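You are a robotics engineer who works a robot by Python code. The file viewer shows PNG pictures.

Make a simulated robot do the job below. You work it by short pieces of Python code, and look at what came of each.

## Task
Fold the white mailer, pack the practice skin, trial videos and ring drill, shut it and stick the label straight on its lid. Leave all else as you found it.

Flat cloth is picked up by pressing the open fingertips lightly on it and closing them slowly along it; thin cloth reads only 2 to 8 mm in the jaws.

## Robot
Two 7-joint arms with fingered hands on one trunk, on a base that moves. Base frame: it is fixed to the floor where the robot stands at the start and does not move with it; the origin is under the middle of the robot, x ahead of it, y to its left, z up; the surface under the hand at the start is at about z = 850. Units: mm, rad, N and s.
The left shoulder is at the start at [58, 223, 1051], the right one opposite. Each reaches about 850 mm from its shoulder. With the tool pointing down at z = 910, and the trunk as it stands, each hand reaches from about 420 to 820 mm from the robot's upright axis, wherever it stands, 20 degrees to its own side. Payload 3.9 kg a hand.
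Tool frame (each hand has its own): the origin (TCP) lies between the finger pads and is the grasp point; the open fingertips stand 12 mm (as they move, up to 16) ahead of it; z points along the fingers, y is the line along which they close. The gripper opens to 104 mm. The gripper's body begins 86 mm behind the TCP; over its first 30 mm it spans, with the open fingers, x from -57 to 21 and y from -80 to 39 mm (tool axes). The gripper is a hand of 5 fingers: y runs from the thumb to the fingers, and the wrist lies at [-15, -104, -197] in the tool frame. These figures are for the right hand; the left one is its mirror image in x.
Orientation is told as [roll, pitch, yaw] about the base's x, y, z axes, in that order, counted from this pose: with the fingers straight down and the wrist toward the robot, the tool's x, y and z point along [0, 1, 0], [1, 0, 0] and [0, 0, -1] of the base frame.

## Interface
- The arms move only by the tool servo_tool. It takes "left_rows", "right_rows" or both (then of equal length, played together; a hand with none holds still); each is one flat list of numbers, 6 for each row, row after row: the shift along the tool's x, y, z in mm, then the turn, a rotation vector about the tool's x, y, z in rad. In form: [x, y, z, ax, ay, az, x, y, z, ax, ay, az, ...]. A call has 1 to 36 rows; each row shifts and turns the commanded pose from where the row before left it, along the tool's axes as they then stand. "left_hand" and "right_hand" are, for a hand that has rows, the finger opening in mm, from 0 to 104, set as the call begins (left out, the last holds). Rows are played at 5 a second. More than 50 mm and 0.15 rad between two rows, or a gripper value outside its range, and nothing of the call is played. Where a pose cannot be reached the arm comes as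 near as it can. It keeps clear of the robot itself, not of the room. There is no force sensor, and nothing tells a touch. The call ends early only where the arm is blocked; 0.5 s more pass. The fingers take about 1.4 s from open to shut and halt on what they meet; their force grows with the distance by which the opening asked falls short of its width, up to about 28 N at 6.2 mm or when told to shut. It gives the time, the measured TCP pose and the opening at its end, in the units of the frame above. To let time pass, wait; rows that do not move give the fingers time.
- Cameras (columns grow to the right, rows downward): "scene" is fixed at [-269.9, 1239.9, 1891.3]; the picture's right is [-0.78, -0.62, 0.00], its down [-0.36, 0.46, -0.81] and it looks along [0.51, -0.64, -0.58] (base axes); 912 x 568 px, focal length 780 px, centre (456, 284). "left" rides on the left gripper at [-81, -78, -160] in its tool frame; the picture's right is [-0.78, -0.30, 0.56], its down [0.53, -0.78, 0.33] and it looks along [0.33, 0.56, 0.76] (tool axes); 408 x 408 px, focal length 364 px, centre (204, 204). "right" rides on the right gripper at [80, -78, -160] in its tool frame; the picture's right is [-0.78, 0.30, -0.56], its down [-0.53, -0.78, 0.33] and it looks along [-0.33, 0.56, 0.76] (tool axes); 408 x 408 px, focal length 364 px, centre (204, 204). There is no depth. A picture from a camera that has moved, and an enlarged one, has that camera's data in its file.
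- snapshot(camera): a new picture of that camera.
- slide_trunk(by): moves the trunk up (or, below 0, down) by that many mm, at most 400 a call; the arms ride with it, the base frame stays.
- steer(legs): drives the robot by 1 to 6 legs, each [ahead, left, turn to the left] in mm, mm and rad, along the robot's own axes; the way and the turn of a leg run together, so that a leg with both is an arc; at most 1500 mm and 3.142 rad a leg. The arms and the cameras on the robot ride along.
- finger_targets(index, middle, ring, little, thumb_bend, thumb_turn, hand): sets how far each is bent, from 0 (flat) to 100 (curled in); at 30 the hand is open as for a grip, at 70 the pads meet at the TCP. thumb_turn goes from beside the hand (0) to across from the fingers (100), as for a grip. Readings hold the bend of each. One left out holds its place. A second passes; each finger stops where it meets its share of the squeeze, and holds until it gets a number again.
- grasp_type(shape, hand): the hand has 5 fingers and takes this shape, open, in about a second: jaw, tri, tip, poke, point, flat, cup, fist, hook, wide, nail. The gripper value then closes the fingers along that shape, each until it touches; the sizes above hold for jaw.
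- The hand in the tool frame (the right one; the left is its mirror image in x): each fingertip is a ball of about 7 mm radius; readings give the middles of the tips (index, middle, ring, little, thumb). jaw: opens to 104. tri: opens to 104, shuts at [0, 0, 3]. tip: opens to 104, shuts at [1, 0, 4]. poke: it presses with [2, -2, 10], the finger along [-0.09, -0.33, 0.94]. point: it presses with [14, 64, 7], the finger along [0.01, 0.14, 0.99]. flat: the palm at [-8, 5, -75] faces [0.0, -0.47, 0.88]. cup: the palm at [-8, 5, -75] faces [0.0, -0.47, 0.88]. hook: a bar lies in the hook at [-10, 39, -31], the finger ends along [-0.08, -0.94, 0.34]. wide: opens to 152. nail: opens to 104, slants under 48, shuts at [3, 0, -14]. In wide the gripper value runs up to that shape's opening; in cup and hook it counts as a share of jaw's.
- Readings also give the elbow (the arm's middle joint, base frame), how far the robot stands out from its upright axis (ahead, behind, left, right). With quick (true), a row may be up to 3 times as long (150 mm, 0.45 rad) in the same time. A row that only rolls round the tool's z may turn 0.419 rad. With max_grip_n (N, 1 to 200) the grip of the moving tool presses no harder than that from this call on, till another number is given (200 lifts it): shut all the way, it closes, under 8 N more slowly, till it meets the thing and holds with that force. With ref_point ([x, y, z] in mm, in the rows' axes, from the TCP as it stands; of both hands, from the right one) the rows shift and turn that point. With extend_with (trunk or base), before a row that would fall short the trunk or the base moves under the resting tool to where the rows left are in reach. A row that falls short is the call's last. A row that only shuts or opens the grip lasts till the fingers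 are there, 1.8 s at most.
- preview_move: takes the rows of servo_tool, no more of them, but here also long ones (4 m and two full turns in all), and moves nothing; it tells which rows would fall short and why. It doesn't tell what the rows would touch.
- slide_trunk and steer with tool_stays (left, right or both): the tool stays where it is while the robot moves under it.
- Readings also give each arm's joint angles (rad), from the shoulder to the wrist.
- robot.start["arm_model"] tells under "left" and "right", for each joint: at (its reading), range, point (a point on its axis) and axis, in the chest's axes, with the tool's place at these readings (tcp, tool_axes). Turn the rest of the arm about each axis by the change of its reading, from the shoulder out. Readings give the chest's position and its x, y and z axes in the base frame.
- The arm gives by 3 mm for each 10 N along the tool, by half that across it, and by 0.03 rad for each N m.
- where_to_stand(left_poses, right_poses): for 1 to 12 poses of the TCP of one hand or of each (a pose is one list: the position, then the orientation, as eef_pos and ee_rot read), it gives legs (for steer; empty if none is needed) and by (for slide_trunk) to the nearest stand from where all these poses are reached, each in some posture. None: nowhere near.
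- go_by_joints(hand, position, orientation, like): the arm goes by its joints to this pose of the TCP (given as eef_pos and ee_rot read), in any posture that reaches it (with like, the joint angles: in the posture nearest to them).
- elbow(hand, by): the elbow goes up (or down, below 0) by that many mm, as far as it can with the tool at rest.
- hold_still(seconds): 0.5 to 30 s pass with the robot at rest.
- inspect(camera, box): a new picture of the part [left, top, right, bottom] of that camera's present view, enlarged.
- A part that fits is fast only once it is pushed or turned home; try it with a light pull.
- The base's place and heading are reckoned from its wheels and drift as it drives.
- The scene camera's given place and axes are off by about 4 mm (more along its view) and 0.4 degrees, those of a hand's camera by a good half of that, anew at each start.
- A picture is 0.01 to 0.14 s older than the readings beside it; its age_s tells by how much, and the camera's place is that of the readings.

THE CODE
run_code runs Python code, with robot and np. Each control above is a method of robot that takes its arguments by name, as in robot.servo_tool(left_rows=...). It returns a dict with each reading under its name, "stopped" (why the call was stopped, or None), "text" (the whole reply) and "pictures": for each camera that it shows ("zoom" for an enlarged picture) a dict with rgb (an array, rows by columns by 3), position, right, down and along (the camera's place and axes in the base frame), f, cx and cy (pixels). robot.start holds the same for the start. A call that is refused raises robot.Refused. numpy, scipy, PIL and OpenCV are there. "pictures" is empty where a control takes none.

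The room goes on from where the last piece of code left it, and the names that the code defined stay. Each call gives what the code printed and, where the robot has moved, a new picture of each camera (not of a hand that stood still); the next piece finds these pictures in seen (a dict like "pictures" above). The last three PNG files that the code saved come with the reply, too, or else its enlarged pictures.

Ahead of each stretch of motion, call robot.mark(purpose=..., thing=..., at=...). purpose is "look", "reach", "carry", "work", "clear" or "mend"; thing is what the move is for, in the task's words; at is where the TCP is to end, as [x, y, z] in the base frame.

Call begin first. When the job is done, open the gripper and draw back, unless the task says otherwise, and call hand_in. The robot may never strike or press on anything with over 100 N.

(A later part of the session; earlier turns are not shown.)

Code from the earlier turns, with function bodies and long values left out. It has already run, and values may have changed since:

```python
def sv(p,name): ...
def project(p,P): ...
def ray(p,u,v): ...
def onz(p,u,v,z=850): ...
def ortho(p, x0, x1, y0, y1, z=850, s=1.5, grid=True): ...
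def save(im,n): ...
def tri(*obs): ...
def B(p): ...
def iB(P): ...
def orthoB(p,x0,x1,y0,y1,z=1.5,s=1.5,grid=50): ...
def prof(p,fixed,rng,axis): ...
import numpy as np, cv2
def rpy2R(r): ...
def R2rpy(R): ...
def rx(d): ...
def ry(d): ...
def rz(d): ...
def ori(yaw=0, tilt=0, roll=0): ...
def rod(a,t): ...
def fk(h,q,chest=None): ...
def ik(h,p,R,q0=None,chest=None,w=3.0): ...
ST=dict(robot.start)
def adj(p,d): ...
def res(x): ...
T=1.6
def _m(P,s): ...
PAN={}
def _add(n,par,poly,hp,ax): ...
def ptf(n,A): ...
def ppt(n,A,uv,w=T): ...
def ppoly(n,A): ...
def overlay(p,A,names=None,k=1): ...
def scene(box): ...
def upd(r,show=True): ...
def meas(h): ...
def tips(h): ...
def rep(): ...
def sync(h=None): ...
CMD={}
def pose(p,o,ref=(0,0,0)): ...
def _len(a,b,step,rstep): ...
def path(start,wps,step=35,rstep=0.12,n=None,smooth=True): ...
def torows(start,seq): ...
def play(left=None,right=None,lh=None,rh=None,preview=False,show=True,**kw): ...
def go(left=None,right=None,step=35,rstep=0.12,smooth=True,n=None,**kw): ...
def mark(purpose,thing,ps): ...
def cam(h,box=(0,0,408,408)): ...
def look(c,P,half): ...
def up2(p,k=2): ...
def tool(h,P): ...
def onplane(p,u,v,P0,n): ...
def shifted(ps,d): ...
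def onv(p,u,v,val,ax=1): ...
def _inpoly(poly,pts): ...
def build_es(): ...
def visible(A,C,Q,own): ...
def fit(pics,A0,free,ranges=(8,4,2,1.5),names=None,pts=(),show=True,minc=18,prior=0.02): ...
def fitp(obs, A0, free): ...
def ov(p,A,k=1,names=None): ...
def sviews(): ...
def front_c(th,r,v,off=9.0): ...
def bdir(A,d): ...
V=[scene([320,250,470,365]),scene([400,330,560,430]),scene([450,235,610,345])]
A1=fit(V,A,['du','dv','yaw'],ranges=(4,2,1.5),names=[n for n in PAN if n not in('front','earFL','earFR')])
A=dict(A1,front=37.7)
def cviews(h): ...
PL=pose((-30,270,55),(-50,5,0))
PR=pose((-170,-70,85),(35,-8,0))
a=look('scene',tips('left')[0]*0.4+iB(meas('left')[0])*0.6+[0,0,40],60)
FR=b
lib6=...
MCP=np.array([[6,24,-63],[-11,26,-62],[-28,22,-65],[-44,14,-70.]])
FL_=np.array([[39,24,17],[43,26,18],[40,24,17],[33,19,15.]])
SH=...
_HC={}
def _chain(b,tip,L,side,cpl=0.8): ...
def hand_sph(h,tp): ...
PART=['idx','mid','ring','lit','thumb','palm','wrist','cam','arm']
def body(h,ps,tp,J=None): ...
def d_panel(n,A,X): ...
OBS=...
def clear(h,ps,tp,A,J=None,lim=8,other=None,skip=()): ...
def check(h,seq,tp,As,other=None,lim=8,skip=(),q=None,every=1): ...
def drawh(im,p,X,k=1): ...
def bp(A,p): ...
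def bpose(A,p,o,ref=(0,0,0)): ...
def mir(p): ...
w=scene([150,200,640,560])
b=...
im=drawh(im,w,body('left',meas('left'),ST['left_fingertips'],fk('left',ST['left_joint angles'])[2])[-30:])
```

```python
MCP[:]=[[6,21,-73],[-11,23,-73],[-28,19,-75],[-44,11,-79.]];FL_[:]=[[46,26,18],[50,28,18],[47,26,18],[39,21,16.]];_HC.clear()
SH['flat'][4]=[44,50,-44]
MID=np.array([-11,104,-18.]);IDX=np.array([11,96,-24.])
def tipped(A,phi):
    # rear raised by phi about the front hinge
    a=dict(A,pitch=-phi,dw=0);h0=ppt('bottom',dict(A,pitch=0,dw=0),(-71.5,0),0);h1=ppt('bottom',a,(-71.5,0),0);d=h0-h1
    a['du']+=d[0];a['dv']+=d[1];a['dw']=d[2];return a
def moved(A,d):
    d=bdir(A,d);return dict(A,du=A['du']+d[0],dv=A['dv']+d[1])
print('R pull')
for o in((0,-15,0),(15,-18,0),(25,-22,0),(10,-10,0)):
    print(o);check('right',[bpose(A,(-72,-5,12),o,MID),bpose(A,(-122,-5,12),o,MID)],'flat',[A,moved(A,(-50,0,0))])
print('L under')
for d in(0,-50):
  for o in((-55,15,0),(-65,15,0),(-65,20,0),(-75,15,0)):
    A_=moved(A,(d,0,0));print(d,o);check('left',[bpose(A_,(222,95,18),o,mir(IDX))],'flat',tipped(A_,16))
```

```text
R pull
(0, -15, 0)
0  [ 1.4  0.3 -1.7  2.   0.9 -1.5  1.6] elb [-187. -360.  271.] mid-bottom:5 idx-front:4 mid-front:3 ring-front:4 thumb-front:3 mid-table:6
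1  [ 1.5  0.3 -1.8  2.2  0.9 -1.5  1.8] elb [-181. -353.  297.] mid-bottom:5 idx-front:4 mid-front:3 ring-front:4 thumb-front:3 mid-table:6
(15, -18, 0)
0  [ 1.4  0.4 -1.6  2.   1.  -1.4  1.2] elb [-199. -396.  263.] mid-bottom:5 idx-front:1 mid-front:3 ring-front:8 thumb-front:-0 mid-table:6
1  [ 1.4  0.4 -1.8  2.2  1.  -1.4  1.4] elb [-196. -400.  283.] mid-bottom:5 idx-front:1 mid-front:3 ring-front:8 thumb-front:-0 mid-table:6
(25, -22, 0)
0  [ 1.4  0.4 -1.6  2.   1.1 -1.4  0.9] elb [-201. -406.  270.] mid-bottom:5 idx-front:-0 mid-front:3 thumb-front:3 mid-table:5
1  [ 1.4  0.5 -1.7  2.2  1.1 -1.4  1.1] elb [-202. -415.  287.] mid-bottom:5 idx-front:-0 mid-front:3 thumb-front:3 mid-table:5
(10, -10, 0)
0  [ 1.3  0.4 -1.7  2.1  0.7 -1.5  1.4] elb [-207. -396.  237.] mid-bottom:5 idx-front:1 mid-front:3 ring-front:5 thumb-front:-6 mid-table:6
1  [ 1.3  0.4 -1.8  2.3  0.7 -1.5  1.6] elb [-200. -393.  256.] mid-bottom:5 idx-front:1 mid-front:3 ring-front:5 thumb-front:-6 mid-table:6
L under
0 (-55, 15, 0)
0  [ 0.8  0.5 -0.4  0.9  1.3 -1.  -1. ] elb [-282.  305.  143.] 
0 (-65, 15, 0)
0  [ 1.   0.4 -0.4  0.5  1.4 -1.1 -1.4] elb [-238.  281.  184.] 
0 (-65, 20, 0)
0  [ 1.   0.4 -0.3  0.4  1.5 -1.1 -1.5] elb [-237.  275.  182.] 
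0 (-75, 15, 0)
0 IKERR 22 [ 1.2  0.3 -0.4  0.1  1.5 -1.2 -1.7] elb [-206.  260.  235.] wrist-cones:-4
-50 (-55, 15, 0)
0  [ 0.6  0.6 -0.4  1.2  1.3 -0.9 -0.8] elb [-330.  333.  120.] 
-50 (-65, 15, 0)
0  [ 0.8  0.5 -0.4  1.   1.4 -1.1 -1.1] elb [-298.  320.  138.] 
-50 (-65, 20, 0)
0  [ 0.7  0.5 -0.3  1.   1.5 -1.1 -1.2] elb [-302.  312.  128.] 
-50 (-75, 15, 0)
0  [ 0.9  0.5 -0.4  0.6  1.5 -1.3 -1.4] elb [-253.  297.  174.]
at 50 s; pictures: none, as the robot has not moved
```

```python
SH['flatT']=[[8,99,-27],[-11,105,-21],[-30,99,-26],[-50,80,-40],[5.5,-2.8,-40.6]]
def wallpt(al,r,v,off=8): 
    al=np.radians(al);return (-71.5-r*np.cos(al)+off*np.sin(al),v,2+r*np.sin(al)+off*np.cos(al))
oR=(10,-12,0);oL=(-62,0,0)
PR=bpose(A,wallpt(38,58,-22,20),oR,MID);PL=bpose(A,(178,192,24),oL,mir(IDX))
sL=path(CMD['left'],[PL],n=8);sR=path(CMD['right'],[PR],n=8)
check('left',sL,'flatT',A,every=3);check('right',sR,'flat',A,every=3)
mark('reach','white mailer lid',PL)
upd(robot.finger_targets(hand='left',index=0,middle=0,ring=0,little=0,thumb_bend=100,thumb_turn=100),False)
play(left=sL,right=sR)
for h in('left','right'): print(ST[h+'_fingertips'],ST[h+'_bend'],tips(h).round())
```

```text
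0  [ 0.6  1.  -0.4  1.5  1.5 -1.2 -0.7] elb [-379.  422.  186.] 
3  [ 0.8  0.9 -0.7  1.3  1.6 -1.1 -0.8] elb [-347.  415.  202.] 
6  [ 0.9  0.8 -0.8  1.1  1.6 -1.1 -0.9] elb [-312.  393.  207.] 
7  [ 1.   0.8 -0.8  1.   1.6 -1.2 -0.9] elb [-299.  382.  208.] 
0  [ 1.4  0.5 -1.6  2.2  0.9 -1.4  1.2] elb [-207. -427.  287.] 
3  [ 1.5  0.5 -1.7  2.2  1.  -1.4  1.4] elb [-200. -419.  316.] 
6  [ 1.5  0.4 -1.8  2.3  0.9 -1.4  1.5] elb [-196. -410.  319.] 
7  [ 1.5  0.4 -1.8  2.3  0.9 -1.4  1.5] elb [-195. -407.  319.] 
NOTE ["left joints allow a turn about the tool's z of: [0.524, -2.967]", "right joints allow a turn about the tool's z of: [1.571, -4.189]"]
t 53.9
left [ 59.2 302.1   1.9] fingers 50.6  err [-1.5 -2.5  1.9] [ 0.2 -0.  -0.4] q [ 0.84  0.69 -0.44  1.03  1.3  -1.3  -0.94] elb [-299.  360.  176.]
right [-213.4  -77.6   55.4] flat 0.1  err [ 0.2  0.7 -2.1] [-0.   0.4  0.2] q [ 1.11  0.44 -1.38  2.29  0.79 -1.72  1.27] elb [-227. -407.  200.]
[[-11.3, 95.9, -24.3], [10.6, 105.6, -19.0], [33.2, 97.9, -23.5], [55.4, 76.1, -35.9], [-37.7, 41.7, -47.6]] [0.0, 0.0, 0.0, 0.0, 98.0, 6.0] [[113. 222.  26.]
 [136. 229.  21.]
 [148. 249.  25.]
 [151. 280.  38.]
 [ 58. 246.  49.]]
[[11.8, 95.5, -23.8], [-11.2, 105.8, -19.3], [-33.3, 97.8, -23.3], [-55.0, 75.0, -37.4], [40.3, 56.6, -46.9]] [0.0, 0.0, 0.0, 1.0, 70.0, 0.0] [[-128.  -28.   58.]
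 [-110.  -46.   52.]
 [-108.  -69.   57.]
 [-117.  -96.   76.]
 [-169.  -15.   89.]]
at 54 s; pictures: scene, right, left
```

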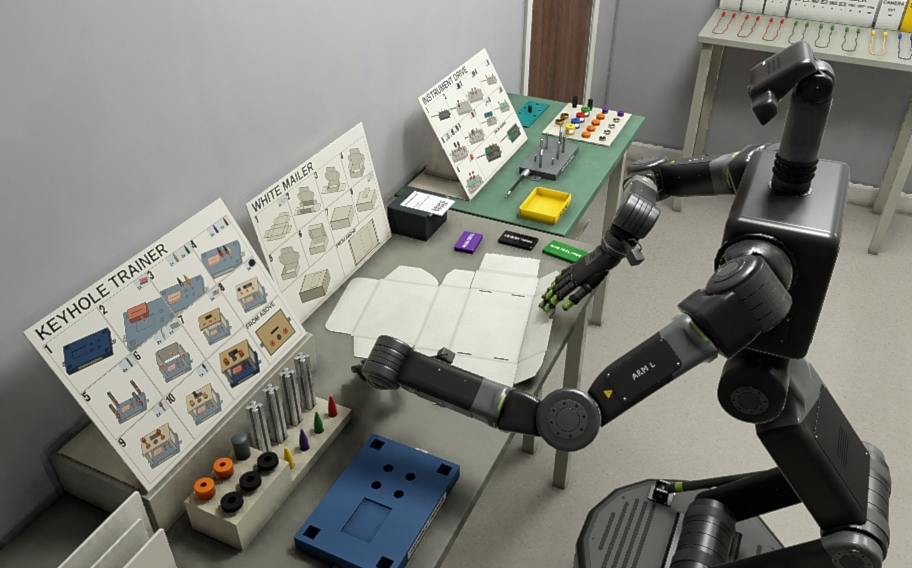

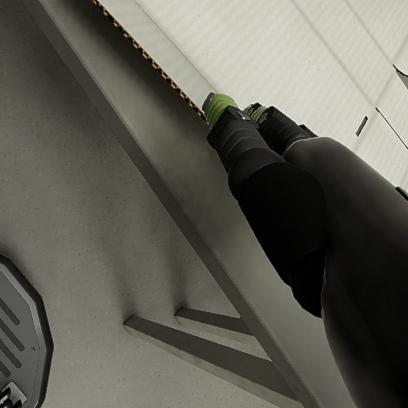

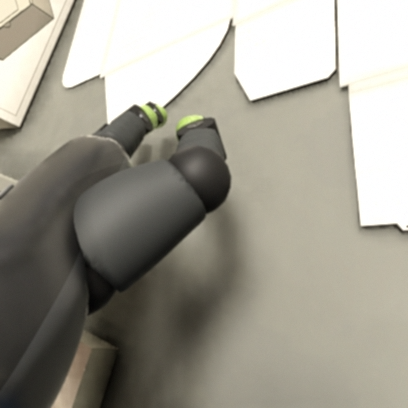

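```python
MID=np.array([-11,105.7,-19.2]);IDX=np.array([11.6,95.7,-24.])
SH['flat']=[[11.8,95.5,-23.8],[-11.2,105.8,-19.3],[-33.3,97.8,-23.3],[-55,75.5,-37],[40.3,56.6,-46.9]]
seq=[bpose(A,wallpt(al,58,-22,8),oR,MID) for al in(42,35,28,21,14)]
mark('work','white mailer front wall',seq[-1])
play(right=seq)
for h in('left','right'): print(ST[h+'_fingertips'],ST[h+'_bend'])
V=[scene([320,200,480,360]),scene([400,300,560,420]),scene([450,215,610,345])]
sv(scene([300,190,640,430]),'a.png')
```

```text
NOTE ["right joints allow a turn about the tool's z of: [1.571, -4.363]"]
t 55.3
left [5.80e+01 3.01e+02 3.00e-01] fingers 50.2  err [-2.7 -3.6  0.3] [ 0.2 -0.  -0.4] q [ 0.84  0.69 -0.44  1.03  1.3  -1.3  -0.95] elb [-299.  360.  176.]
right [-236.1  -83.7   23.8] flat 0.1  err [-0.4  0.  -3.2] [ 0.1 -0.1  0.1] q [ 1.05  0.47 -1.47  2.33  0.67 -1.68  1.31] elb [-241. -419.  185.]
[[-11.3, 95.9, -24.3], [10.6, 105.6, -19.0], [33.2, 97.9, -23.5], [55.4, 76.1, -35.9], [-37.7, 41.7, -47.6]] [0.0, 0.0, 0.0, 0.0, 98.0, 6.0]
[[11.8, 95.5, -23.8], [-11.4, 106.8, -21.3], [-33.3, 97.8, -23.3], [-55.0, 75.0, -37.4], [40.3, 56.6, -46.9]] [0.0, 0.0, 0.0, 1.0, 70.0, 0.0]
at 55 s; pictures: scene, right, a.png
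```

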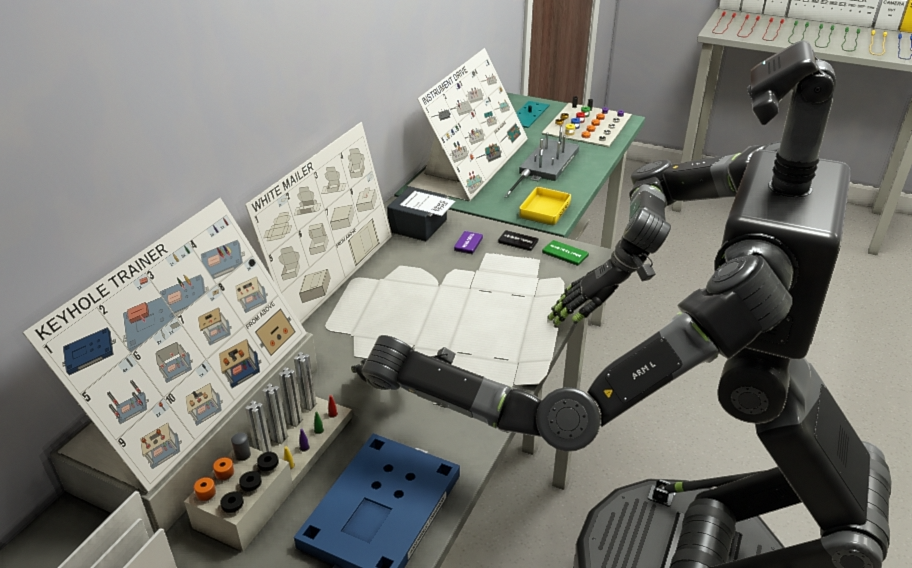

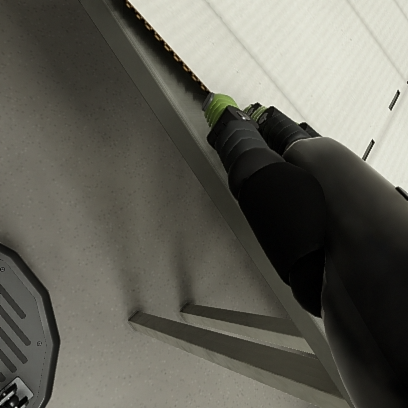

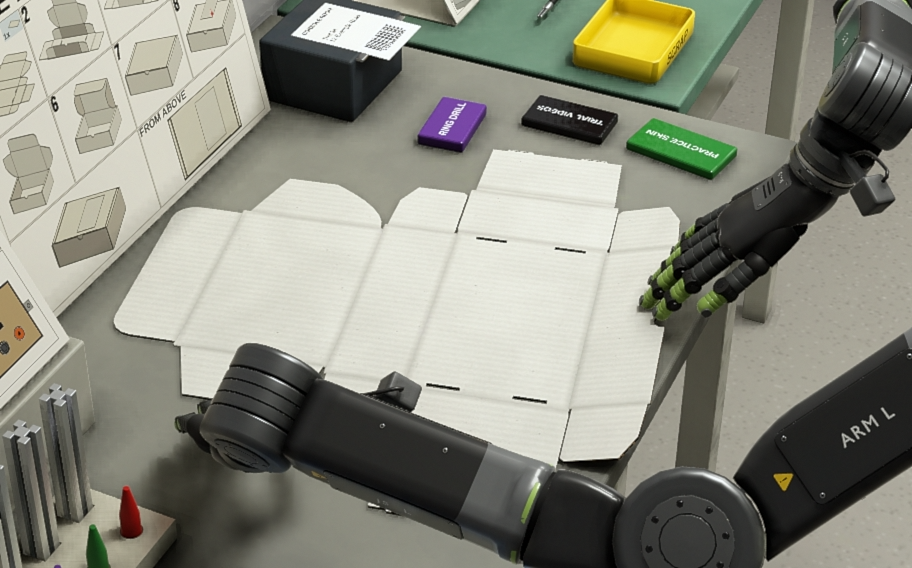

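```python
A0=dict(A)
A1=fit(V,dict(A,front=14),['du','dv','yaw','front'],ranges=(6,3,1.5))
A1=fit(V,dict(A,front=14),['du','dv','yaw','front','pitch','dw','back'],ranges=(6,3,1.5))
print(A0)
for n,q in(('bottom',(-71.5,0)),('bottom',(71.5,0)),('lid',(282,0)),('tuck',(349,0))): print(n,ppt(n,A1,q).round(1))
fit(cviews('left'),A1,['du','dv','dw','yaw','pitch'],ranges=(5,3,1.5));fit(cviews('right'),A1,['du','dv','dw','yaw','front'],ranges=(5,3,1.5))
save(np.hstack([up2(cam('left')),up2(cam('right'))]),'a.png'); sv(look('scene',bp(A,(-100,-20,10)),40),'b.png')
```

```text
{'du': -14.9, 'dv': -2.6, 'yaw': 13.0, 'front': 16.0} n 677 inl 613 med 0.34
{'du': -15.6, 'dv': -1.2, 'yaw': 13.0, 'front': 17.6, 'pitch': -0.5, 'dw': 1.0, 'back': -0.7} n 677 inl 616 med 0.32
{'du': np.float64(-14.906386932430875), 'dv': np.float64(-2.1458596919948225), 'yaw': np.float64(12.999644317054798), 'front': 37.7}
bottom [-85.3 -17.3   2. ]
bottom [54.1 14.8  3.3]
lid [259.2  62.2   2.7]
tuck [324.5  77.2   2.5]
{'du': -17.4, 'dv': -3.9, 'dw': -0.9, 'yaw': 12.4, 'pitch': -0.4} n 154 inl 153 med 0.12
{'du': -12.9, 'dv': -4.9, 'dw': -3.6, 'yaw': 13.0, 'front': 16.2} n 45 inl 45 med 0.05
at 55 s; pictures: a.png, b.png
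```

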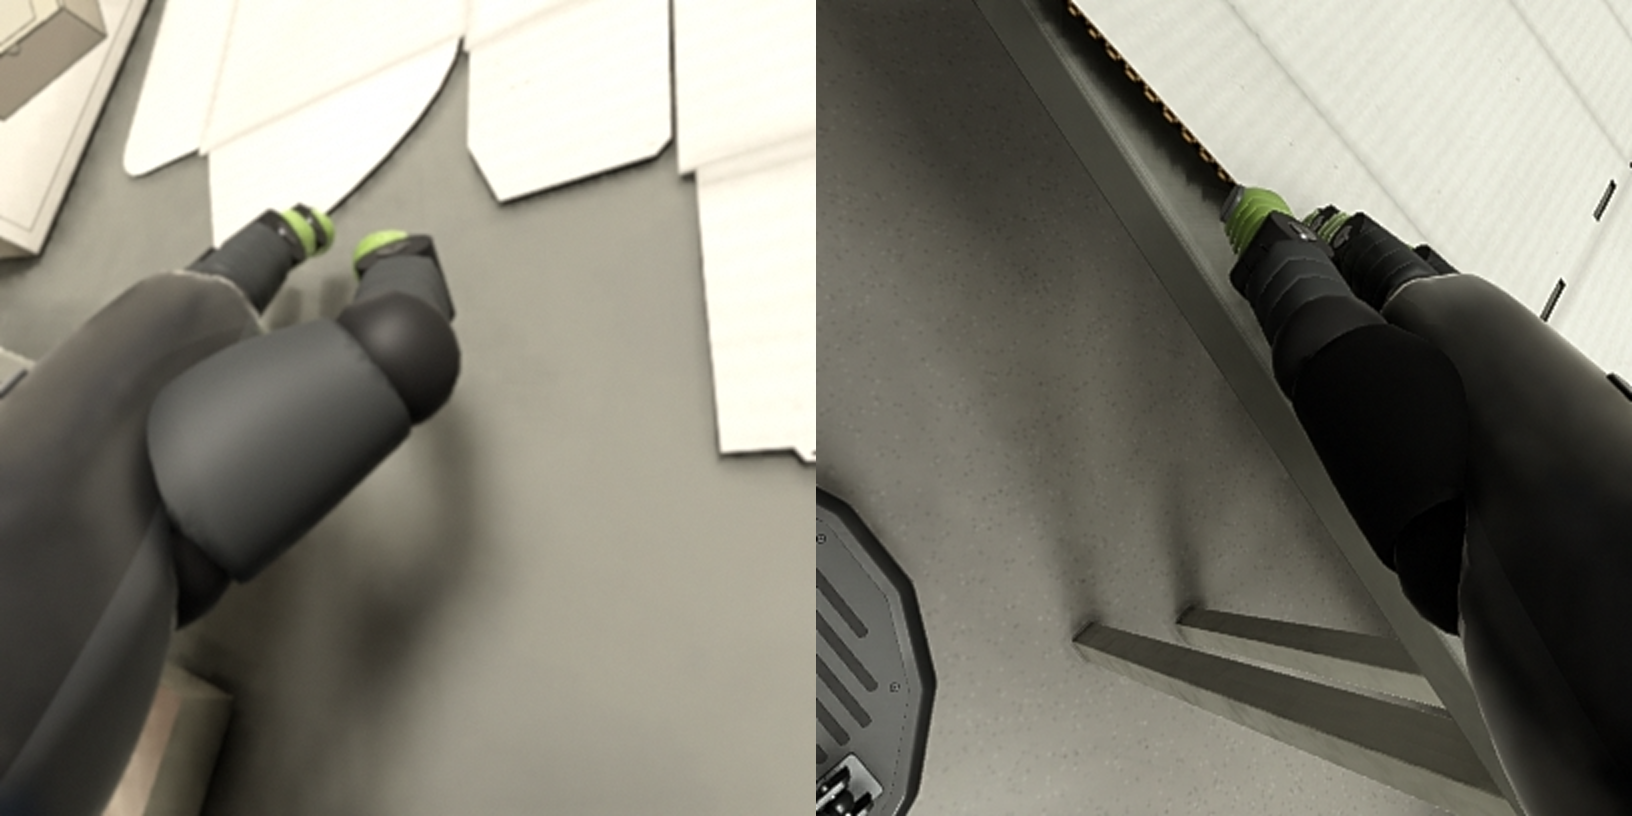

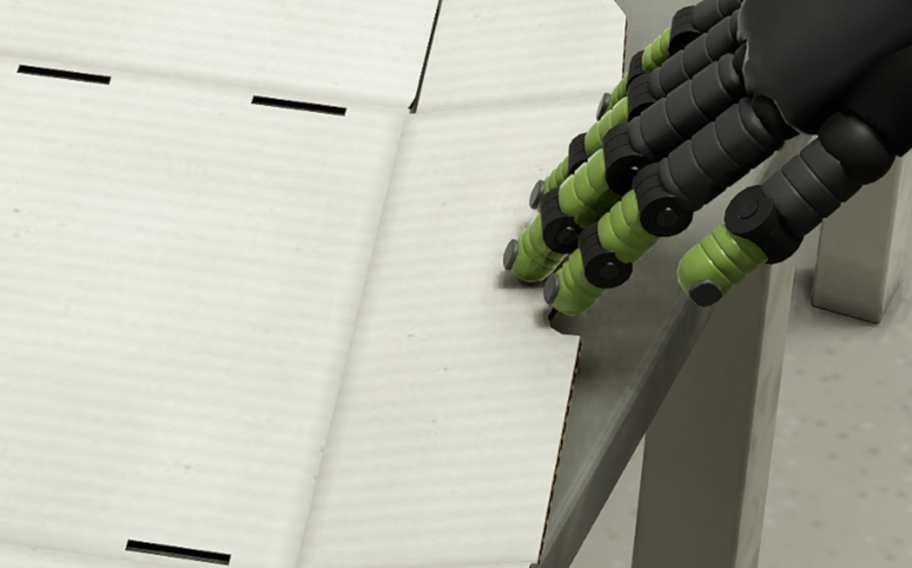

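```python
seq=[bpose(A,wallpt(al,r_,-22,8),oR,MID) for al,r_ in((24,60),(36,64),(48,70))]
mark('clear','white mailer front wall',seq[-1])
play(right=seq)
V=[scene([320,200,480,360]),scene([400,300,560,420]),scene([450,215,610,345])]
for f0 in(16,26,36):
    A1=fit(V,dict(A,front=f0),['front'],ranges=(6,3,1.5),names=['front','earFL','earFR'])
A1=fit(V,dict(A,front=30),['du','dv','yaw','pitch','dw','back'],ranges=(3,1.5),names=[n for n in PAN if n not in('front','earFL','earFR')])
for h in('left','right'): print(ST[h+'_fingertips'],ST[h+'_bend'])
sv(look('scene',bp(A,(-100,-20,10)),40),'b.png')
```

```text
NOTE ["right joints allow a turn about the tool's z of: [1.571, -4.189]"]
t 56.3
left [ 58.4 301.1   0.5] fingers 50.0  err [-2.2 -3.5  0.5] [ 0.2 -0.  -0.4] q [ 0.84  0.69 -0.44  1.03  1.3  -1.3  -0.95] elb [-299.  360.  176.]
right [-223.2  -81.7   63. ] flat 0.1  err [-0.6 -1.   0.4] [-0.1  0.3  0.2] q [ 1.12  0.45 -1.38  2.33  0.8  -1.74  1.29] elb [-226. -416.  203.]
{'front': 27.3} n 142 inl 139 med 0.33
{'front': 27.3} n 142 inl 139 med 0.33
{'front': 27.3} n 142 inl 139 med 0.33
{'du': -15.8, 'dv': -1.9, 'yaw': 13.1, 'pitch': -0.4, 'dw': 0.8, 'back': -0.6} n 547 inl 489 med 0.31
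[[-11.3, 95.9, -24.3], [10.6, 105.6, -19.0], [33.2, 97.9, -23.5], [55.4, 76.1, -35.9], [-37.8, 40.6, -47.0]] [0.0, 0.0, 0.0, 0.0, 99.0, 6.0]
[[11.8, 95.5, -23.8], [-11.4, 105.7, -19.5], [-33.3, 97.8, -23.3], [-55.0, 75.0, -37.4], [40.3, 56.6, -46.9]] [0.0, 0.0, 0.0, 1.0, 70.0, 0.0]
at 56 s; pictures: scene, right, b.png
```

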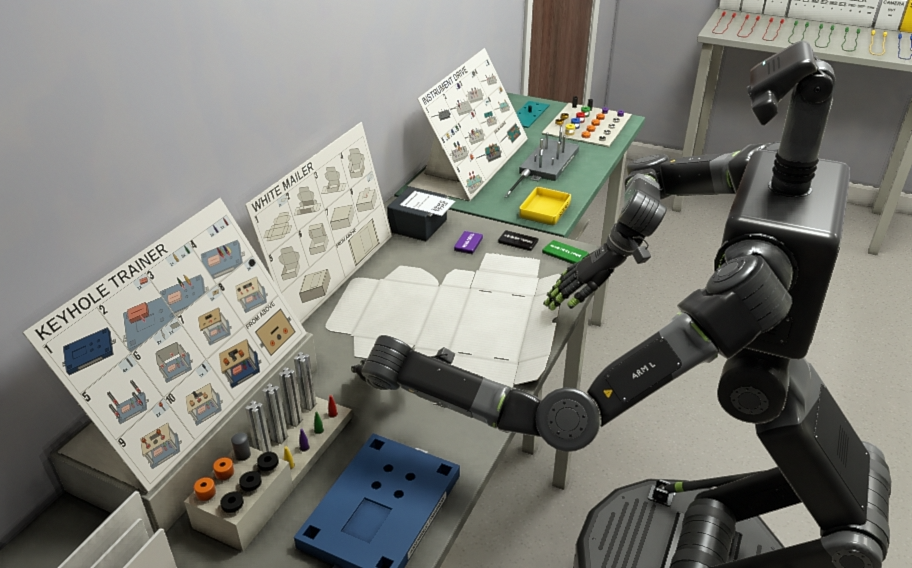

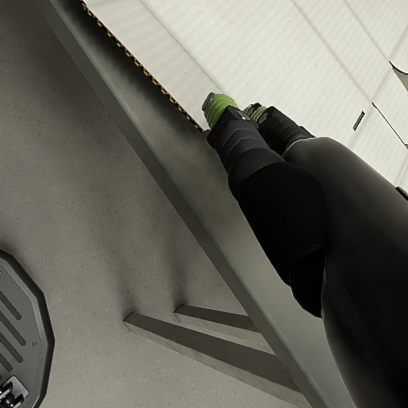

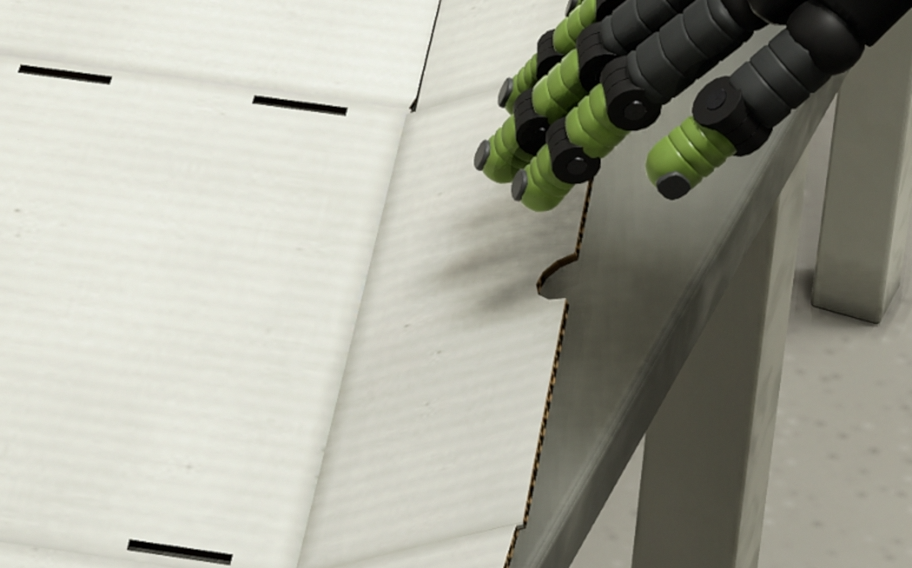

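```python
A=dict(du=-15.2,dv=-2.0,yaw=13.0,front=27.3,dw=0.6)
def fpt(th,r,v,off=8): return ppt('front',{'front':th,'dw':0.6},(-71.5-r,v),T/2-off)
for o in((-135,0,0),(-145,0,0),(-150,-5,0),(-140,-5,-10),(-140,-5,10)):
    print(o);ps=bpose(A,(-56,22,9.5),o,mir(MID))
    check('left',[ps],'flat',dict(A,front=135));print(np.round([(iB(ps[0]+ps[1]@mir(t))-[A['du'],A['dv'],0])@rz(13) for t in SH['flat']]).tolist())
ths=[24,35,50,65,80,95,110,125,140]
seq=[bpose(A,fpt(t,57,40),(np.interp(t,[27,70],[25,12]),np.interp(t,[27,80,140],[10,0,-10]),0),MID) for t in ths]
check('right',seq,'flat',[dict(A,front=max(t,27)) for t in ths],other=body('left',bpose(A,(-56,22,9.5),(-145,0,0),mir(MID)),'flat'),lim=5);
```

```text
(-135, 0, 0)
0  [ 1.1  0.5 -1.2  1.1  1.8 -1.6 -1.7] elb [-235.  308.  216.] idx-bottom:5 mid-bottom:0 ring-bottom:4 idx-front:-8 mid-front:-3 ring-front:8 thumb-front:-6 thumb-earFL:-5 idx-table:6 mid-table:2 ring-table:6
[[-65.0, 45.0, 14.0], [-56.0, 22.0, 10.0], [-35.0, 12.0, 14.0], [-4.0, 12.0, 27.0], [-58.0, 93.0, 37.0]]
(-145, 0, 0)
0  [ 1.2  0.4 -1.3  0.9  1.8 -1.6 -1.9] elb [-210.  270.  232.] idx-bottom:5 mid-bottom:0 ring-bottom:4 idx-front:-10 mid-front:-3 ring-front:8 thumb-front:-9 thumb-earFL:3 idx-table:6 mid-table:2 ring-table:6
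[[-61.0, 47.0, 14.0], [-56.0, 22.0, 10.0], [-37.0, 8.0, 14.0], [-6.0, 3.0, 27.0], [-45.0, 92.0, 37.0]]
(-150, -5, 0)
0  [ 1.3  0.4 -1.4  0.9  1.8 -1.6 -1.9] elb [-203.  262.  246.] idx-bottom:6 mid-bottom:0 ring-bottom:5 idx-front:-10 mid-front:-3 ring-front:6 thumb-front:-8 idx-table:7 mid-table:2 ring-table:6
[[-59.0, 47.0, 15.0], [-56.0, 22.0, 10.0], [-38.0, 6.0, 14.0], [-9.0, -2.0, 30.0], [-41.0, 90.0, 41.0]]
(-140, -5, -10)
0  [ 1.3  0.4 -1.4  0.9  1.9 -1.7 -1.7] elb [-201.  261.  251.] mid-bottom:0 ring-bottom:1 idx-front:-6 mid-front:-3 thumb-front:0 mid-table:2 ring-table:2
[[-62.0, 45.0, 19.0], [-56.0, 22.0, 10.0], [-36.0, 9.0, 10.0], [-4.0, 4.0, 22.0], [-49.0, 86.0, 50.0]]
(-140, -5, 10)
0  [ 1.1  0.6 -1.1  1.2  1.7 -1.5 -1.7] elb [-248.  324.  209.] idx-bottom:2 mid-bottom:0 idx-front:-7 mid-front:-8 ring-front:-0 thumb-front:-6 thumb-earFL:-5 idx-table:3 mid-table:2
[[-64.0, 46.0, 11.0], [-56.0, 22.0, 10.0], [-37.0, 11.0, 18.0], [-9.0, 10.0, 37.0], [-56.0, 95.0, 32.0]]
0  [ 0.7  0.5 -1.5  2.3  0.  -1.3  1.1] elb [-309. -441.  120.] mid-front:3 ring-front:-0 lit-front:-3
1  [ 0.7  0.5 -1.5  2.3  0.1 -1.4  1. ] elb [-314. -425.  106.] mid-front:-0 ring-front:-3 lit-front:-2
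2  [ 0.8  0.4 -1.5  2.3  0.2 -1.6  1.1] elb [-279. -399.  124.] mid-front:-0 ring-front:-1
3  [ 1.1  0.3 -1.7  2.3  0.4 -1.6  1.5] elb [-215. -372.  198.] mid-front:-0 ring-front:1
4  [ 1.4  0.3 -1.8  2.2  0.6 -1.5  1.6] elb [-189. -356.  258.] mid-front:-0 ring-front:2
5  [ 1.4  0.3 -1.8  2.2  0.7 -1.5  1.6] elb [-182. -354.  284.] mid-front:-0 ring-front:3
6  [ 1.5  0.3 -1.8  2.1  0.8 -1.4  1.5] elb [-180. -352.  295.] mid-front:-0 ring-front:4
7  [ 1.5  0.3 -1.7  2.1  0.9 -1.4  1.5] elb [-180. -350.  298.] mid-front:-0 ring-front:5 HANDS mid/idx:12
8  [ 1.5  0.2 -1.7  2.   0.9 -1.3  1.4] elb [-179. -347.  296.] mid-front:-0 HANDS mid/mid:-2
at 56 s; pictures: none, as the robot has not moved
```

```python
oB=(-145,3,-8)
PLb=bpose(A,(-61,22,8.0),oB,mir(MID))
XL=body('left',shifted(PLb,(0,0,1.5)),'flat')
ths=[24,35,47,59,71,83,95,106,116,125,133,140]
def shift_for(t):
    for s in np.arange(0,40,0.5):
        a=dict(moved(A,(-s,0,0)),front=t)
        if min(d_panel(n,a,XL).min() for n in('front','earFL'))>-0.3: return s
sh=[shift_for(t) for t in ths];print(sh)
def oP(t): return (np.interp(t,[27,70],[18,10]),np.interp(t,[27,80,140],[10,0,-10]),0)
seqF=[bpose(A,fpt(t,np.interp(t,[60,120],[57,54]),36)-[s,0,0],oP(t),MID) for t,s in zip(ths,sh)]
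pre=bpose(A,(-160,36,20),oP(24),MID)
WL=[bpose(A,(110,150,55),(-85,0,0),mir(MID)),bpose(A,(0,70,45),(-128,0,-5),mir(MID)),bpose(A,(-55,25,22),oB,mir(MID)),PLb]
WR=[bpose(A,(-158,5,58),(14,-2,0),MID),bpose(A,(-168,30,32),oP(24),MID),pre,seqF[0]]
sL=path(CMD['left'],WL,n=18);sR=path(CMD['right'],WR,n=18)
check('left',sL,'flat',A,every=3,lim=4);check('right',sR,'flat',A,other=[body('left',p,'flat') for p in sL],every=3,lim=4)
play(left=sL+[sL[-1]]*11,right=sR+seqF[1:],preview=True);
```

```text
[np.float64(0.0), np.float64(0.0), np.float64(0.0), np.float64(0.0), np.float64(0.0), np.float64(0.0), np.float64(3.0), np.float64(6.0), np.float64(10.0), np.float64(14.0), np.float64(25.0), np.float64(36.5)]
0  [ 0.9  0.8 -0.6  1.1  1.5 -1.3 -1. ] elb [-304.  377.  193.] 
3  [ 1.   0.9 -0.9  1.2  1.7 -1.3 -1.1] elb [-309.  401.  228.] 
6  [ 1.1  0.8 -1.1  1.1  1.9 -1.4 -1.3] elb [-283.  386.  245.] 
9  [ 1.3  0.7 -1.3  1.   2.  -1.5 -1.5] elb [-252.  358.  259.] 
12  [ 1.3  0.6 -1.4  0.8  2.  -1.6 -1.7] elb [-224.  321.  268.] 
15  [ 1.4  0.4 -1.5  0.7  2.1 -1.7 -1.8] elb [-199.  268.  266.] 
17  [ 1.3  0.3 -1.6  0.6  2.1 -1.7 -1.9] elb [-193.  235.  251.] mid-bottom:-1 ring-bottom:-1 mid-table:0 ring-table:1
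0  [ 1.5  0.4 -1.7  2.4  0.9 -1.5  1.6] elb [-196. -407.  297.] 
3  [ 1.5  0.4 -1.9  2.5  0.7 -1.5  1.8] elb [-187. -386.  309.] 
5 IKERR 2 [ 1.4  0.3 -1.9  2.5  0.6 -1.6  1.8] elb [-189. -381.  284.] 
6 IKERR 4 [ 1.4  0.4 -1.9  2.5  0.5 -1.6  1.7] elb [-195. -384.  262.] 
7 IKERR 5 [ 1.3  0.4 -1.9  2.5  0.4 -1.6  1.7] elb [-204. -388.  236.] 
8 IKERR 4 [ 1.2  0.4 -1.9  2.5  0.3 -1.7  1.6] elb [-220. -396.  205.] 
9 IKERR 1 [ 1.   0.4 -1.8  2.5  0.1 -1.7  1.4] elb [-248. -407.  166.] 
12  [ 0.2  0.4 -1.2  2.4 -0.2 -1.5  0.7] elb [-440. -404.   39.] 
15  [-0.   0.3 -1.   2.4 -0.3 -1.4  0.4] elb [-505. -358.   19.] 
17  [ 0.   0.3 -0.9  2.3 -0.2 -1.4  0.4] elb [-488. -353.   18.] mid-front:3 ring-front:1 lit-front:2
every row is in reach
left fingertips at the last pose, as now bent (base frame): [[398.0, 180.0, 865.0], [411.0, 161.0, 856.0], [435.0, 158.0, 858.0], [466.0, 165.0, 865.0], [405.0, 241.0, 888.0]]
right fingertips at the last pose, as now bent (base frame): [[375.0, 183.0, 897.0], [396.0, 170.0, 890.0], [403.0, 148.0, 897.0], [399.0, 118.0, 913.0], [331.0, 186.0, 926.0]]
at 56 s; pictures: scene
```

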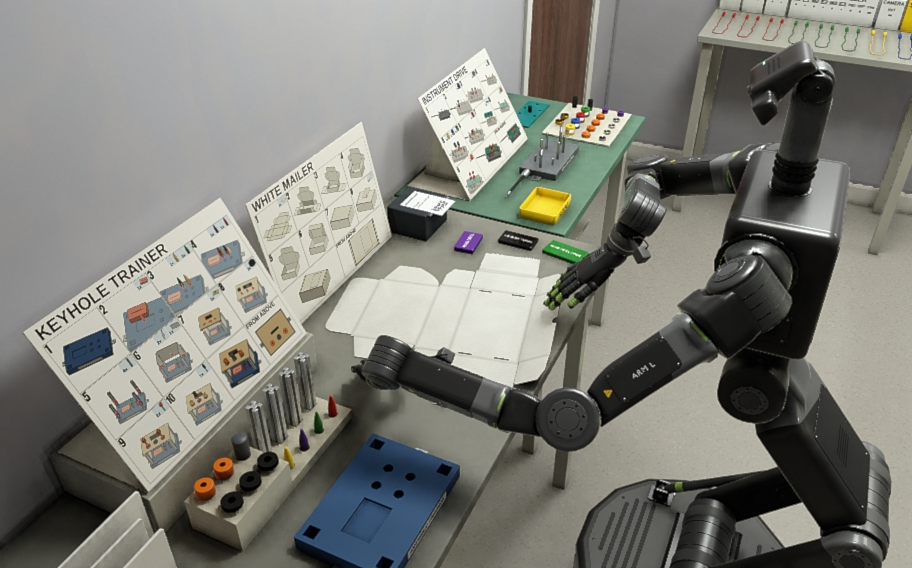

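```python
for oB in((-145,3,0),(-155,3,0),(-155,6,-4),(-160,5,-4),(-165,4,0),(-150,8,-5)):
    PLb=bpose(A,(-61,22,8.0),oB,mir(MID));XL=body('left',shifted(PLb,(0,0,1.5)),'flat')
    s=[shift_for(t) for t in(90,115,125,133,140,145)];print(oB,np.array(s),clear('left',shifted(PLb,(0,0,1.5)),'flat',dict(moved(A,(-s[4],0,0)),front=140),lim=3))
    check('left',[PLb],'flat',A,lim=-5)
```

```text
(-145, 3, 0) [np.float64(2.0) np.float64(8.5) np.float64(12.0) np.float64(20.5)
 np.float64(31.0) None] ['mid-bottom:0', 'thumb-front:-0', 'mid-table:2']
0  [ 1.2  0.4 -1.3  0.8  1.9 -1.7 -1.9] elb [-211.  266.  226.] 
(-155, 3, 0) [ 0.  4.  8. 12. 19. 28.] ['mid-bottom:0', 'idx-front:0', 'thumb-front:0', 'mid-table:2']
0  [ 1.3  0.2 -1.3  0.5  1.9 -1.8 -2.2] elb [-191.  211.  240.] 
(-155, 6, -4) [ 0.   4.5  8.5 12.5 18.  27.5] ['mid-bottom:0', 'ring-bottom:2', 'idx-front:0', 'thumb-front:-0', 'mid-table:2']
0 IKERR 3 [ 1.3  0.  -1.2  0.2  1.6 -1.9 -2.3] elb [-185.  153.  245.] 
(-160, 5, -4) [ 0.   2.   6.5 10.5 15.5 23.5] ['mid-bottom:0', 'ring-bottom:2', 'idx-front:-0', 'mid-front:2', 'thumb-front:1', 'mid-table:2']
0 IKERR 9 [ 1.3 -0.  -1.2  0.1  1.6 -1.9 -2.4] elb [-184.  139.  251.] 
(-165, 4, 0) [ 0.   2.   5.   8.  12.5 19.5] ['mid-bottom:0', 'idx-front:-0', 'mid-front:0', 'mid-table:2']
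0 IKERR 9 [ 1.3 -0.  -1.2  0.1  1.6 -1.9 -2.5] elb [-184.  135.  253.] 
(-150, 8, -5) [ 0.   6.5 10.5 14.5 22.  31.5] ['mid-bottom:0', 'ring-bottom:1', 'idx-front:2', 'thumb-front:-0', 'mid-table:2', 'ring-table:3']
0  [ 1.3  0.1 -1.3  0.3  1.8 -1.9 -2.2] elb [-189.  179.  236.]
at 56 s; pictures: none, as the robot has not moved
```

```python
oB=(-152,2,-1);PLb=bpose(A,(-61,24,8.5),oB,mir(MID));XL=body('left',shifted(PLb,(0,0,1.0)),'flat')
WL=[bpose(A,(110,150,55),(-85,0,0),mir(MID)),bpose(A,(-5,70,45),(-130,0,0),mir(MID)),bpose(A,(-55,27,22),oB,mir(MID)),PLb]
def oP(t): return (np.interp(t,[27,70],[18,10]),np.interp(t,[27,80,140],[10,0,-10]),0)
P0=bpose(A,fpt(22,57,36),oP(24),MID)
WR=[bpose(A,(-160,0,50),(20,-3,0),MID),bpose(A,(-168,25,26),(22,8,0),MID),bpose(A,(-155,36,16),oP(24),MID),P0]
mark('reach','white mailer front wall',PLb)
upd(robot.grasp_type(shape='flat',hand='left'),False)
go(left=WL,right=WR,n=19)
for h in('left','right'): print(ST[h+'_fingertips'],np.round((tips(h)-[A['du'],A['dv'],0])@rz(A['yaw'])).tolist())
```

```text
NOTE ['right hand out of reach, approached as far as the arm can: row 8 (row 8: joint 4 at its end (1 is at the shoulder); short by 6.0 mm and 0.035 rad)', "left joints allow a turn about the tool's z of: [1.571, -4.887]", "right joints allow a turn about the tool's z of: [1.396, -4.538]"]
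t 59.4
left [ 10.3 231.6  31. ] flat 96.2  err [ 18.6 146.4  45.2] [ 1.4 -1.9 50.4] q [ 0.92  0.64 -0.53  1.09  1.46 -1.66 -1.36] elb [-281.  346.  182.]
right [-265.1  -89.3   36.4] flat 0.1  err [-25.7 -51.3  58.3] [-7.4 11.5  1.6] q [ 1.02  0.54 -1.54  2.51  0.48 -1.64  1.25] elb [-255. -439.  183.]
[[-11.3, 95.9, -24.3], [10.6, 105.6, -19.0], [33.2, 97.9, -23.5], [55.4, 76.1, -35.9], [-40.0, 55.5, -47.1]] [[47.0, 130.0, 55.0], [67.0, 116.0, 50.0], [90.0, 119.0, 55.0], [116.0, 136.0, 67.0], [27.0, 176.0, 78.0]]
[[11.8, 95.5, -23.8], [-11.4, 105.7, -19.5], [-33.3, 97.8, -23.3], [-55.0, 75.0, -37.4], [40.3, 56.6, -46.9]] [[-176.0, 15.0, 54.0], [-159.0, -4.0, 49.0], [-159.0, -27.0, 54.0], [-172.0, -55.0, 69.0], [-221.0, 29.0, 79.0]]
at 59 s; pictures: scene, right, left
```

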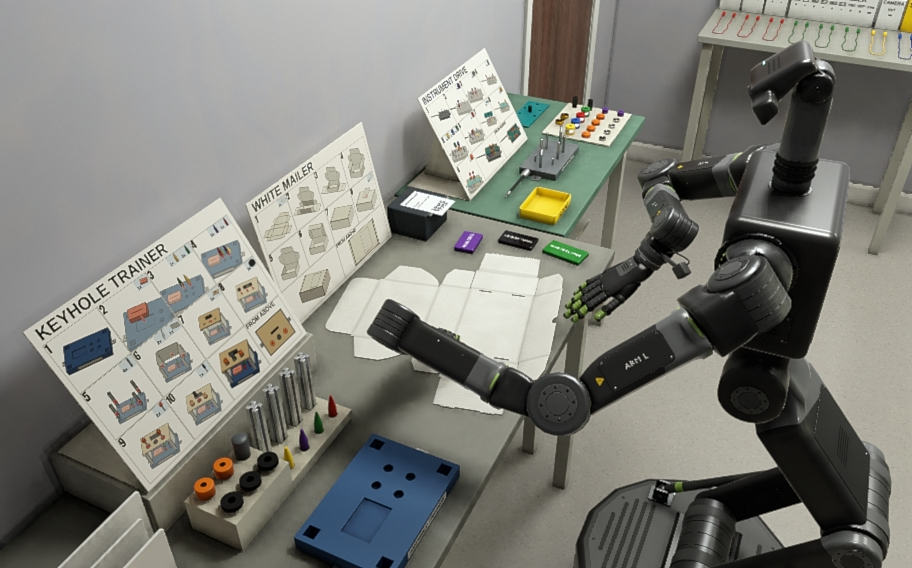

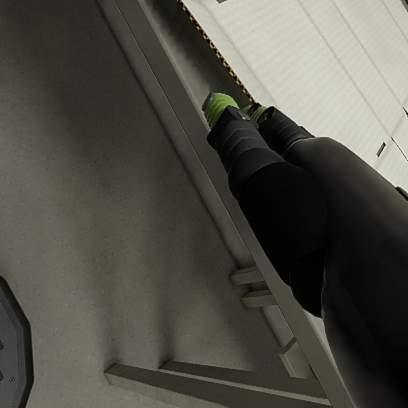

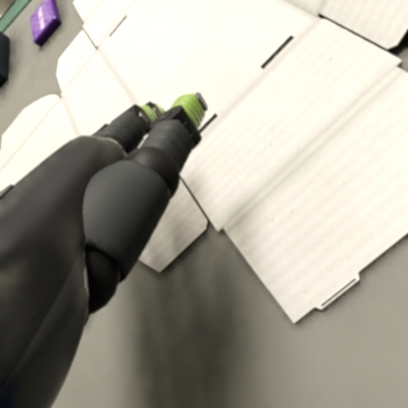

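```python
CMD['left']=path(PL,WL,n=19)[7];sync('right');rep()
_play=play
def play(left=None,right=None,preview=False,force=False,**kw):
    S={k:list(v) for k,v in(('left',left),('right',right)) if v is not None};N=max(len(v) for v in S.values())
    for k in S: S[k]=(S[k] or [CMD[k]]);S[k]+=[S[k][-1]]*(N-len(S[k]))
    t=robot.preview_move(**{k+'_rows':torows(CMD[k],S[k][:36]) for k in S})['text']
    ok=t.startswith('every row is in reach')
    if preview or (not ok and not force):
        print('PREVIEW:',t.split('left fingertips')[0].split('right fingertips')[0])
        if not preview: raise RuntimeError('not in reach; nothing moved')
        return ok
    r=_play(left=left,right=right,**kw)
    if 'out of reach' in r['text']:
        for k in S: sync(k)
        print('SYNCED after short row')
    return r
def tipsB(h,A): return np.round((tips(h)-[A['du'],A['dv'],0])@rz(A['yaw']),0).astype(int).tolist()
WR=[bpose(A,(-161,8,30),(20,3,0),MID),bpose(A,(-158,30,17),(19,9,0),MID),P0]
go(left=WL[1:],right=WR,n=11)
for h in('left','right'): print(ST[h+'_fingertips'],tipsB(h,A))
```

```text
t 59.4
left [ 10.3 231.6  31. ] flat 96.2  err [ 0.9 -0.8 -3.4] [-0.1 -0.1 -0.4] q [ 0.92  0.64 -0.53  1.09  1.46 -1.66 -1.36] elb [-281.  346.  182.]
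right [-265.1  -89.3   36.4] flat 0.1  err [0. 0. 0.] [0. 0. 0.] q [ 1.02  0.54 -1.54  2.51  0.48 -1.64  1.25] elb [-255. -439.  183.]
NOTE ["left joints allow a turn about the tool's z of: [0.873, -3.84]", "right joints allow a turn about the tool's z of: [0.698, -1.571]"]
t 62.8
left [ -7.7  84.1 -15.4] flat 96.2  err [ 0.6 -1.  -1.2] [-0.1 -0.1 -0.1] q [ 1.13  0.22 -0.87  0.67  1.43 -1.89 -2.04] elb [-208.  220.  203.]
right [-240.6  -35.6  -22.9] flat 0.1  err [-1.2  2.4 -1. ] [0.1 0.2 0.4] q [ 0.87  0.46 -1.72  2.32 -0.03 -1.46  1.32] elb [-276. -414.  137.]
[[-11.3, 95.9, -24.3], [11.4, 106.4, -21.2], [33.2, 97.9, -23.5], [55.4, 76.1, -35.9], [-40.0, 55.5, -47.1]] [[-62, 47, 12], [-61, 22, 9], [-43, 7, 11], [-13, -2, 22], [-39, 92, 34]]
[[11.8, 95.5, -23.8], [-11.4, 105.7, -19.5], [-33.3, 97.8, -23.3], [-55.0, 75.0, -37.4], [40.3, 56.6, -46.9]] [[-145, 57, 17], [-128, 39, 14], [-129, 15, 17], [-146, -13, 27], [-195, 71, 33]]
at 63 s; pictures: scene, right, left
```

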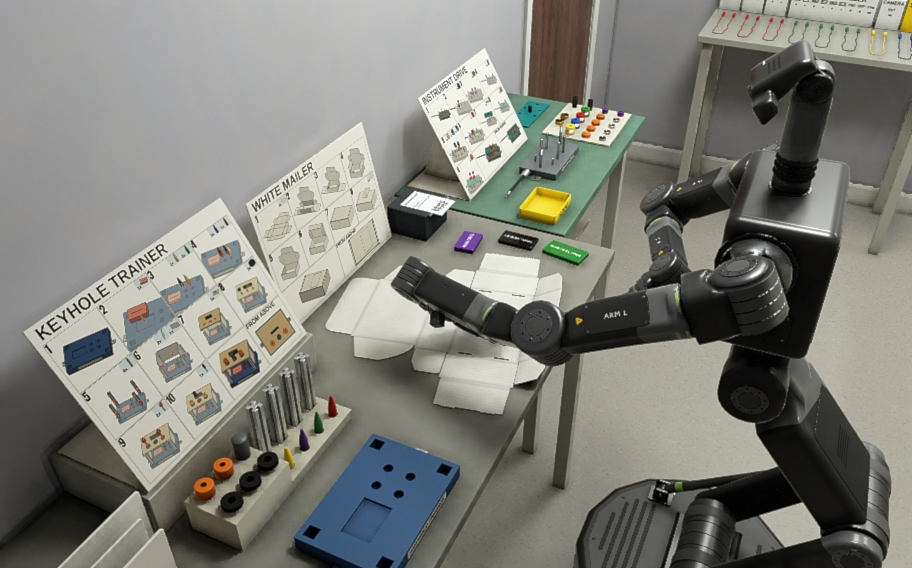

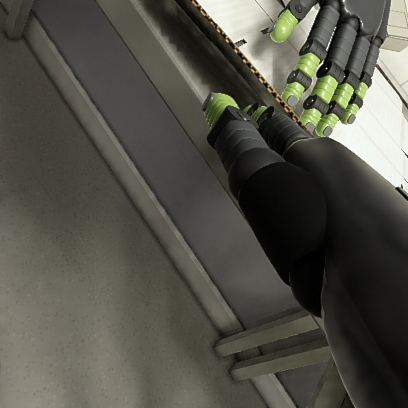

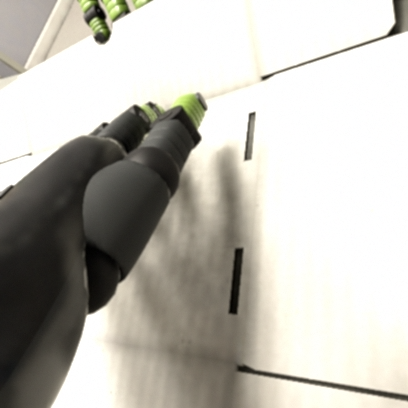

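```python
CMD['right']=shifted(CMD['right'],(-0.6,1.2,-0.5))
ths=[33,44,55,66,77,88,99]
seqF=[bpose(A,fpt(t,57,36)-[shift_for(t),0,0],oP(t),MID) for t in ths]
mark('work','white mailer front wall',seqF[-1])
play(left=[shifted(CMD['left'],(0,0,-2.5))],right=seqF)
for h in('left','right'): print(ST[h+'_fingertips'],tipsB(h,A))
def sviews(): return [scene([320,200,480,360]),scene([400,310,560,430]),scene([450,215,610,345])]
FRONT=['front','earFL','earFR'];REST=[n for n in PAN if n not in FRONT]
V=sviews();A1=fit(V,A,['du','dv','yaw'],ranges=(10,5,3,1.5),names=REST)
A1=fit(V+[cam('left'),cam('right')],dict(A1,front=95),['front'],ranges=(12,6,3),names=FRONT)
```

```text
NOTE ["left joints allow a turn about the tool's z of: [0.873, -3.491]", "right joints allow a turn about the tool's z of: [1.571, -4.189]"]
t 64.7
left [ -5.5  84.9 -15.3] flat 96.2  err [ 2.8 -0.2  1.4] [-0.5  0.5  0.3] q [ 1.13  0.22 -0.87  0.65  1.44 -1.89 -2.05] elb [-204.  215.  207.]
right [-194.5  -12.4   45.5] flat 0.1  err [ 0.9  2.1 -0.1] [0.1 0.5 0.3] q [ 1.01  0.26 -1.4   2.18  0.52 -1.73  1.24] elb [-231. -352.  168.]
[[-10.0, 94.2, -22.0], [10.7, 106.1, -18.9], [33.2, 97.9, -23.5], [55.4, 76.1, -35.9], [-40.0, 55.5, -47.1]] [[-57, 47, 11], [-58, 23, 8], [-40, 7, 12], [-10, -2, 23], [-36, 92, 35]]
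[[11.8, 95.5, -23.8], [-10.5, 101.0, -13.4], [-32.3, 94.8, -21.6], [-55.0, 75.0, -37.4], [40.3, 56.6, -46.9]] [[-84, 59, 63], [-75, 38, 52], [-77, 16, 61], [-91, -10, 78], [-126, 80, 89]]
{'du': -12.8, 'dv': -1.5, 'yaw': 13.1} n 631 inl 581 med 0.33
{'front': 100.6} n 192 inl 110 med 0.63
at 65 s; pictures: scene, right, 220_zoom.png, 221_zoom.png, 222_zoom.png
```

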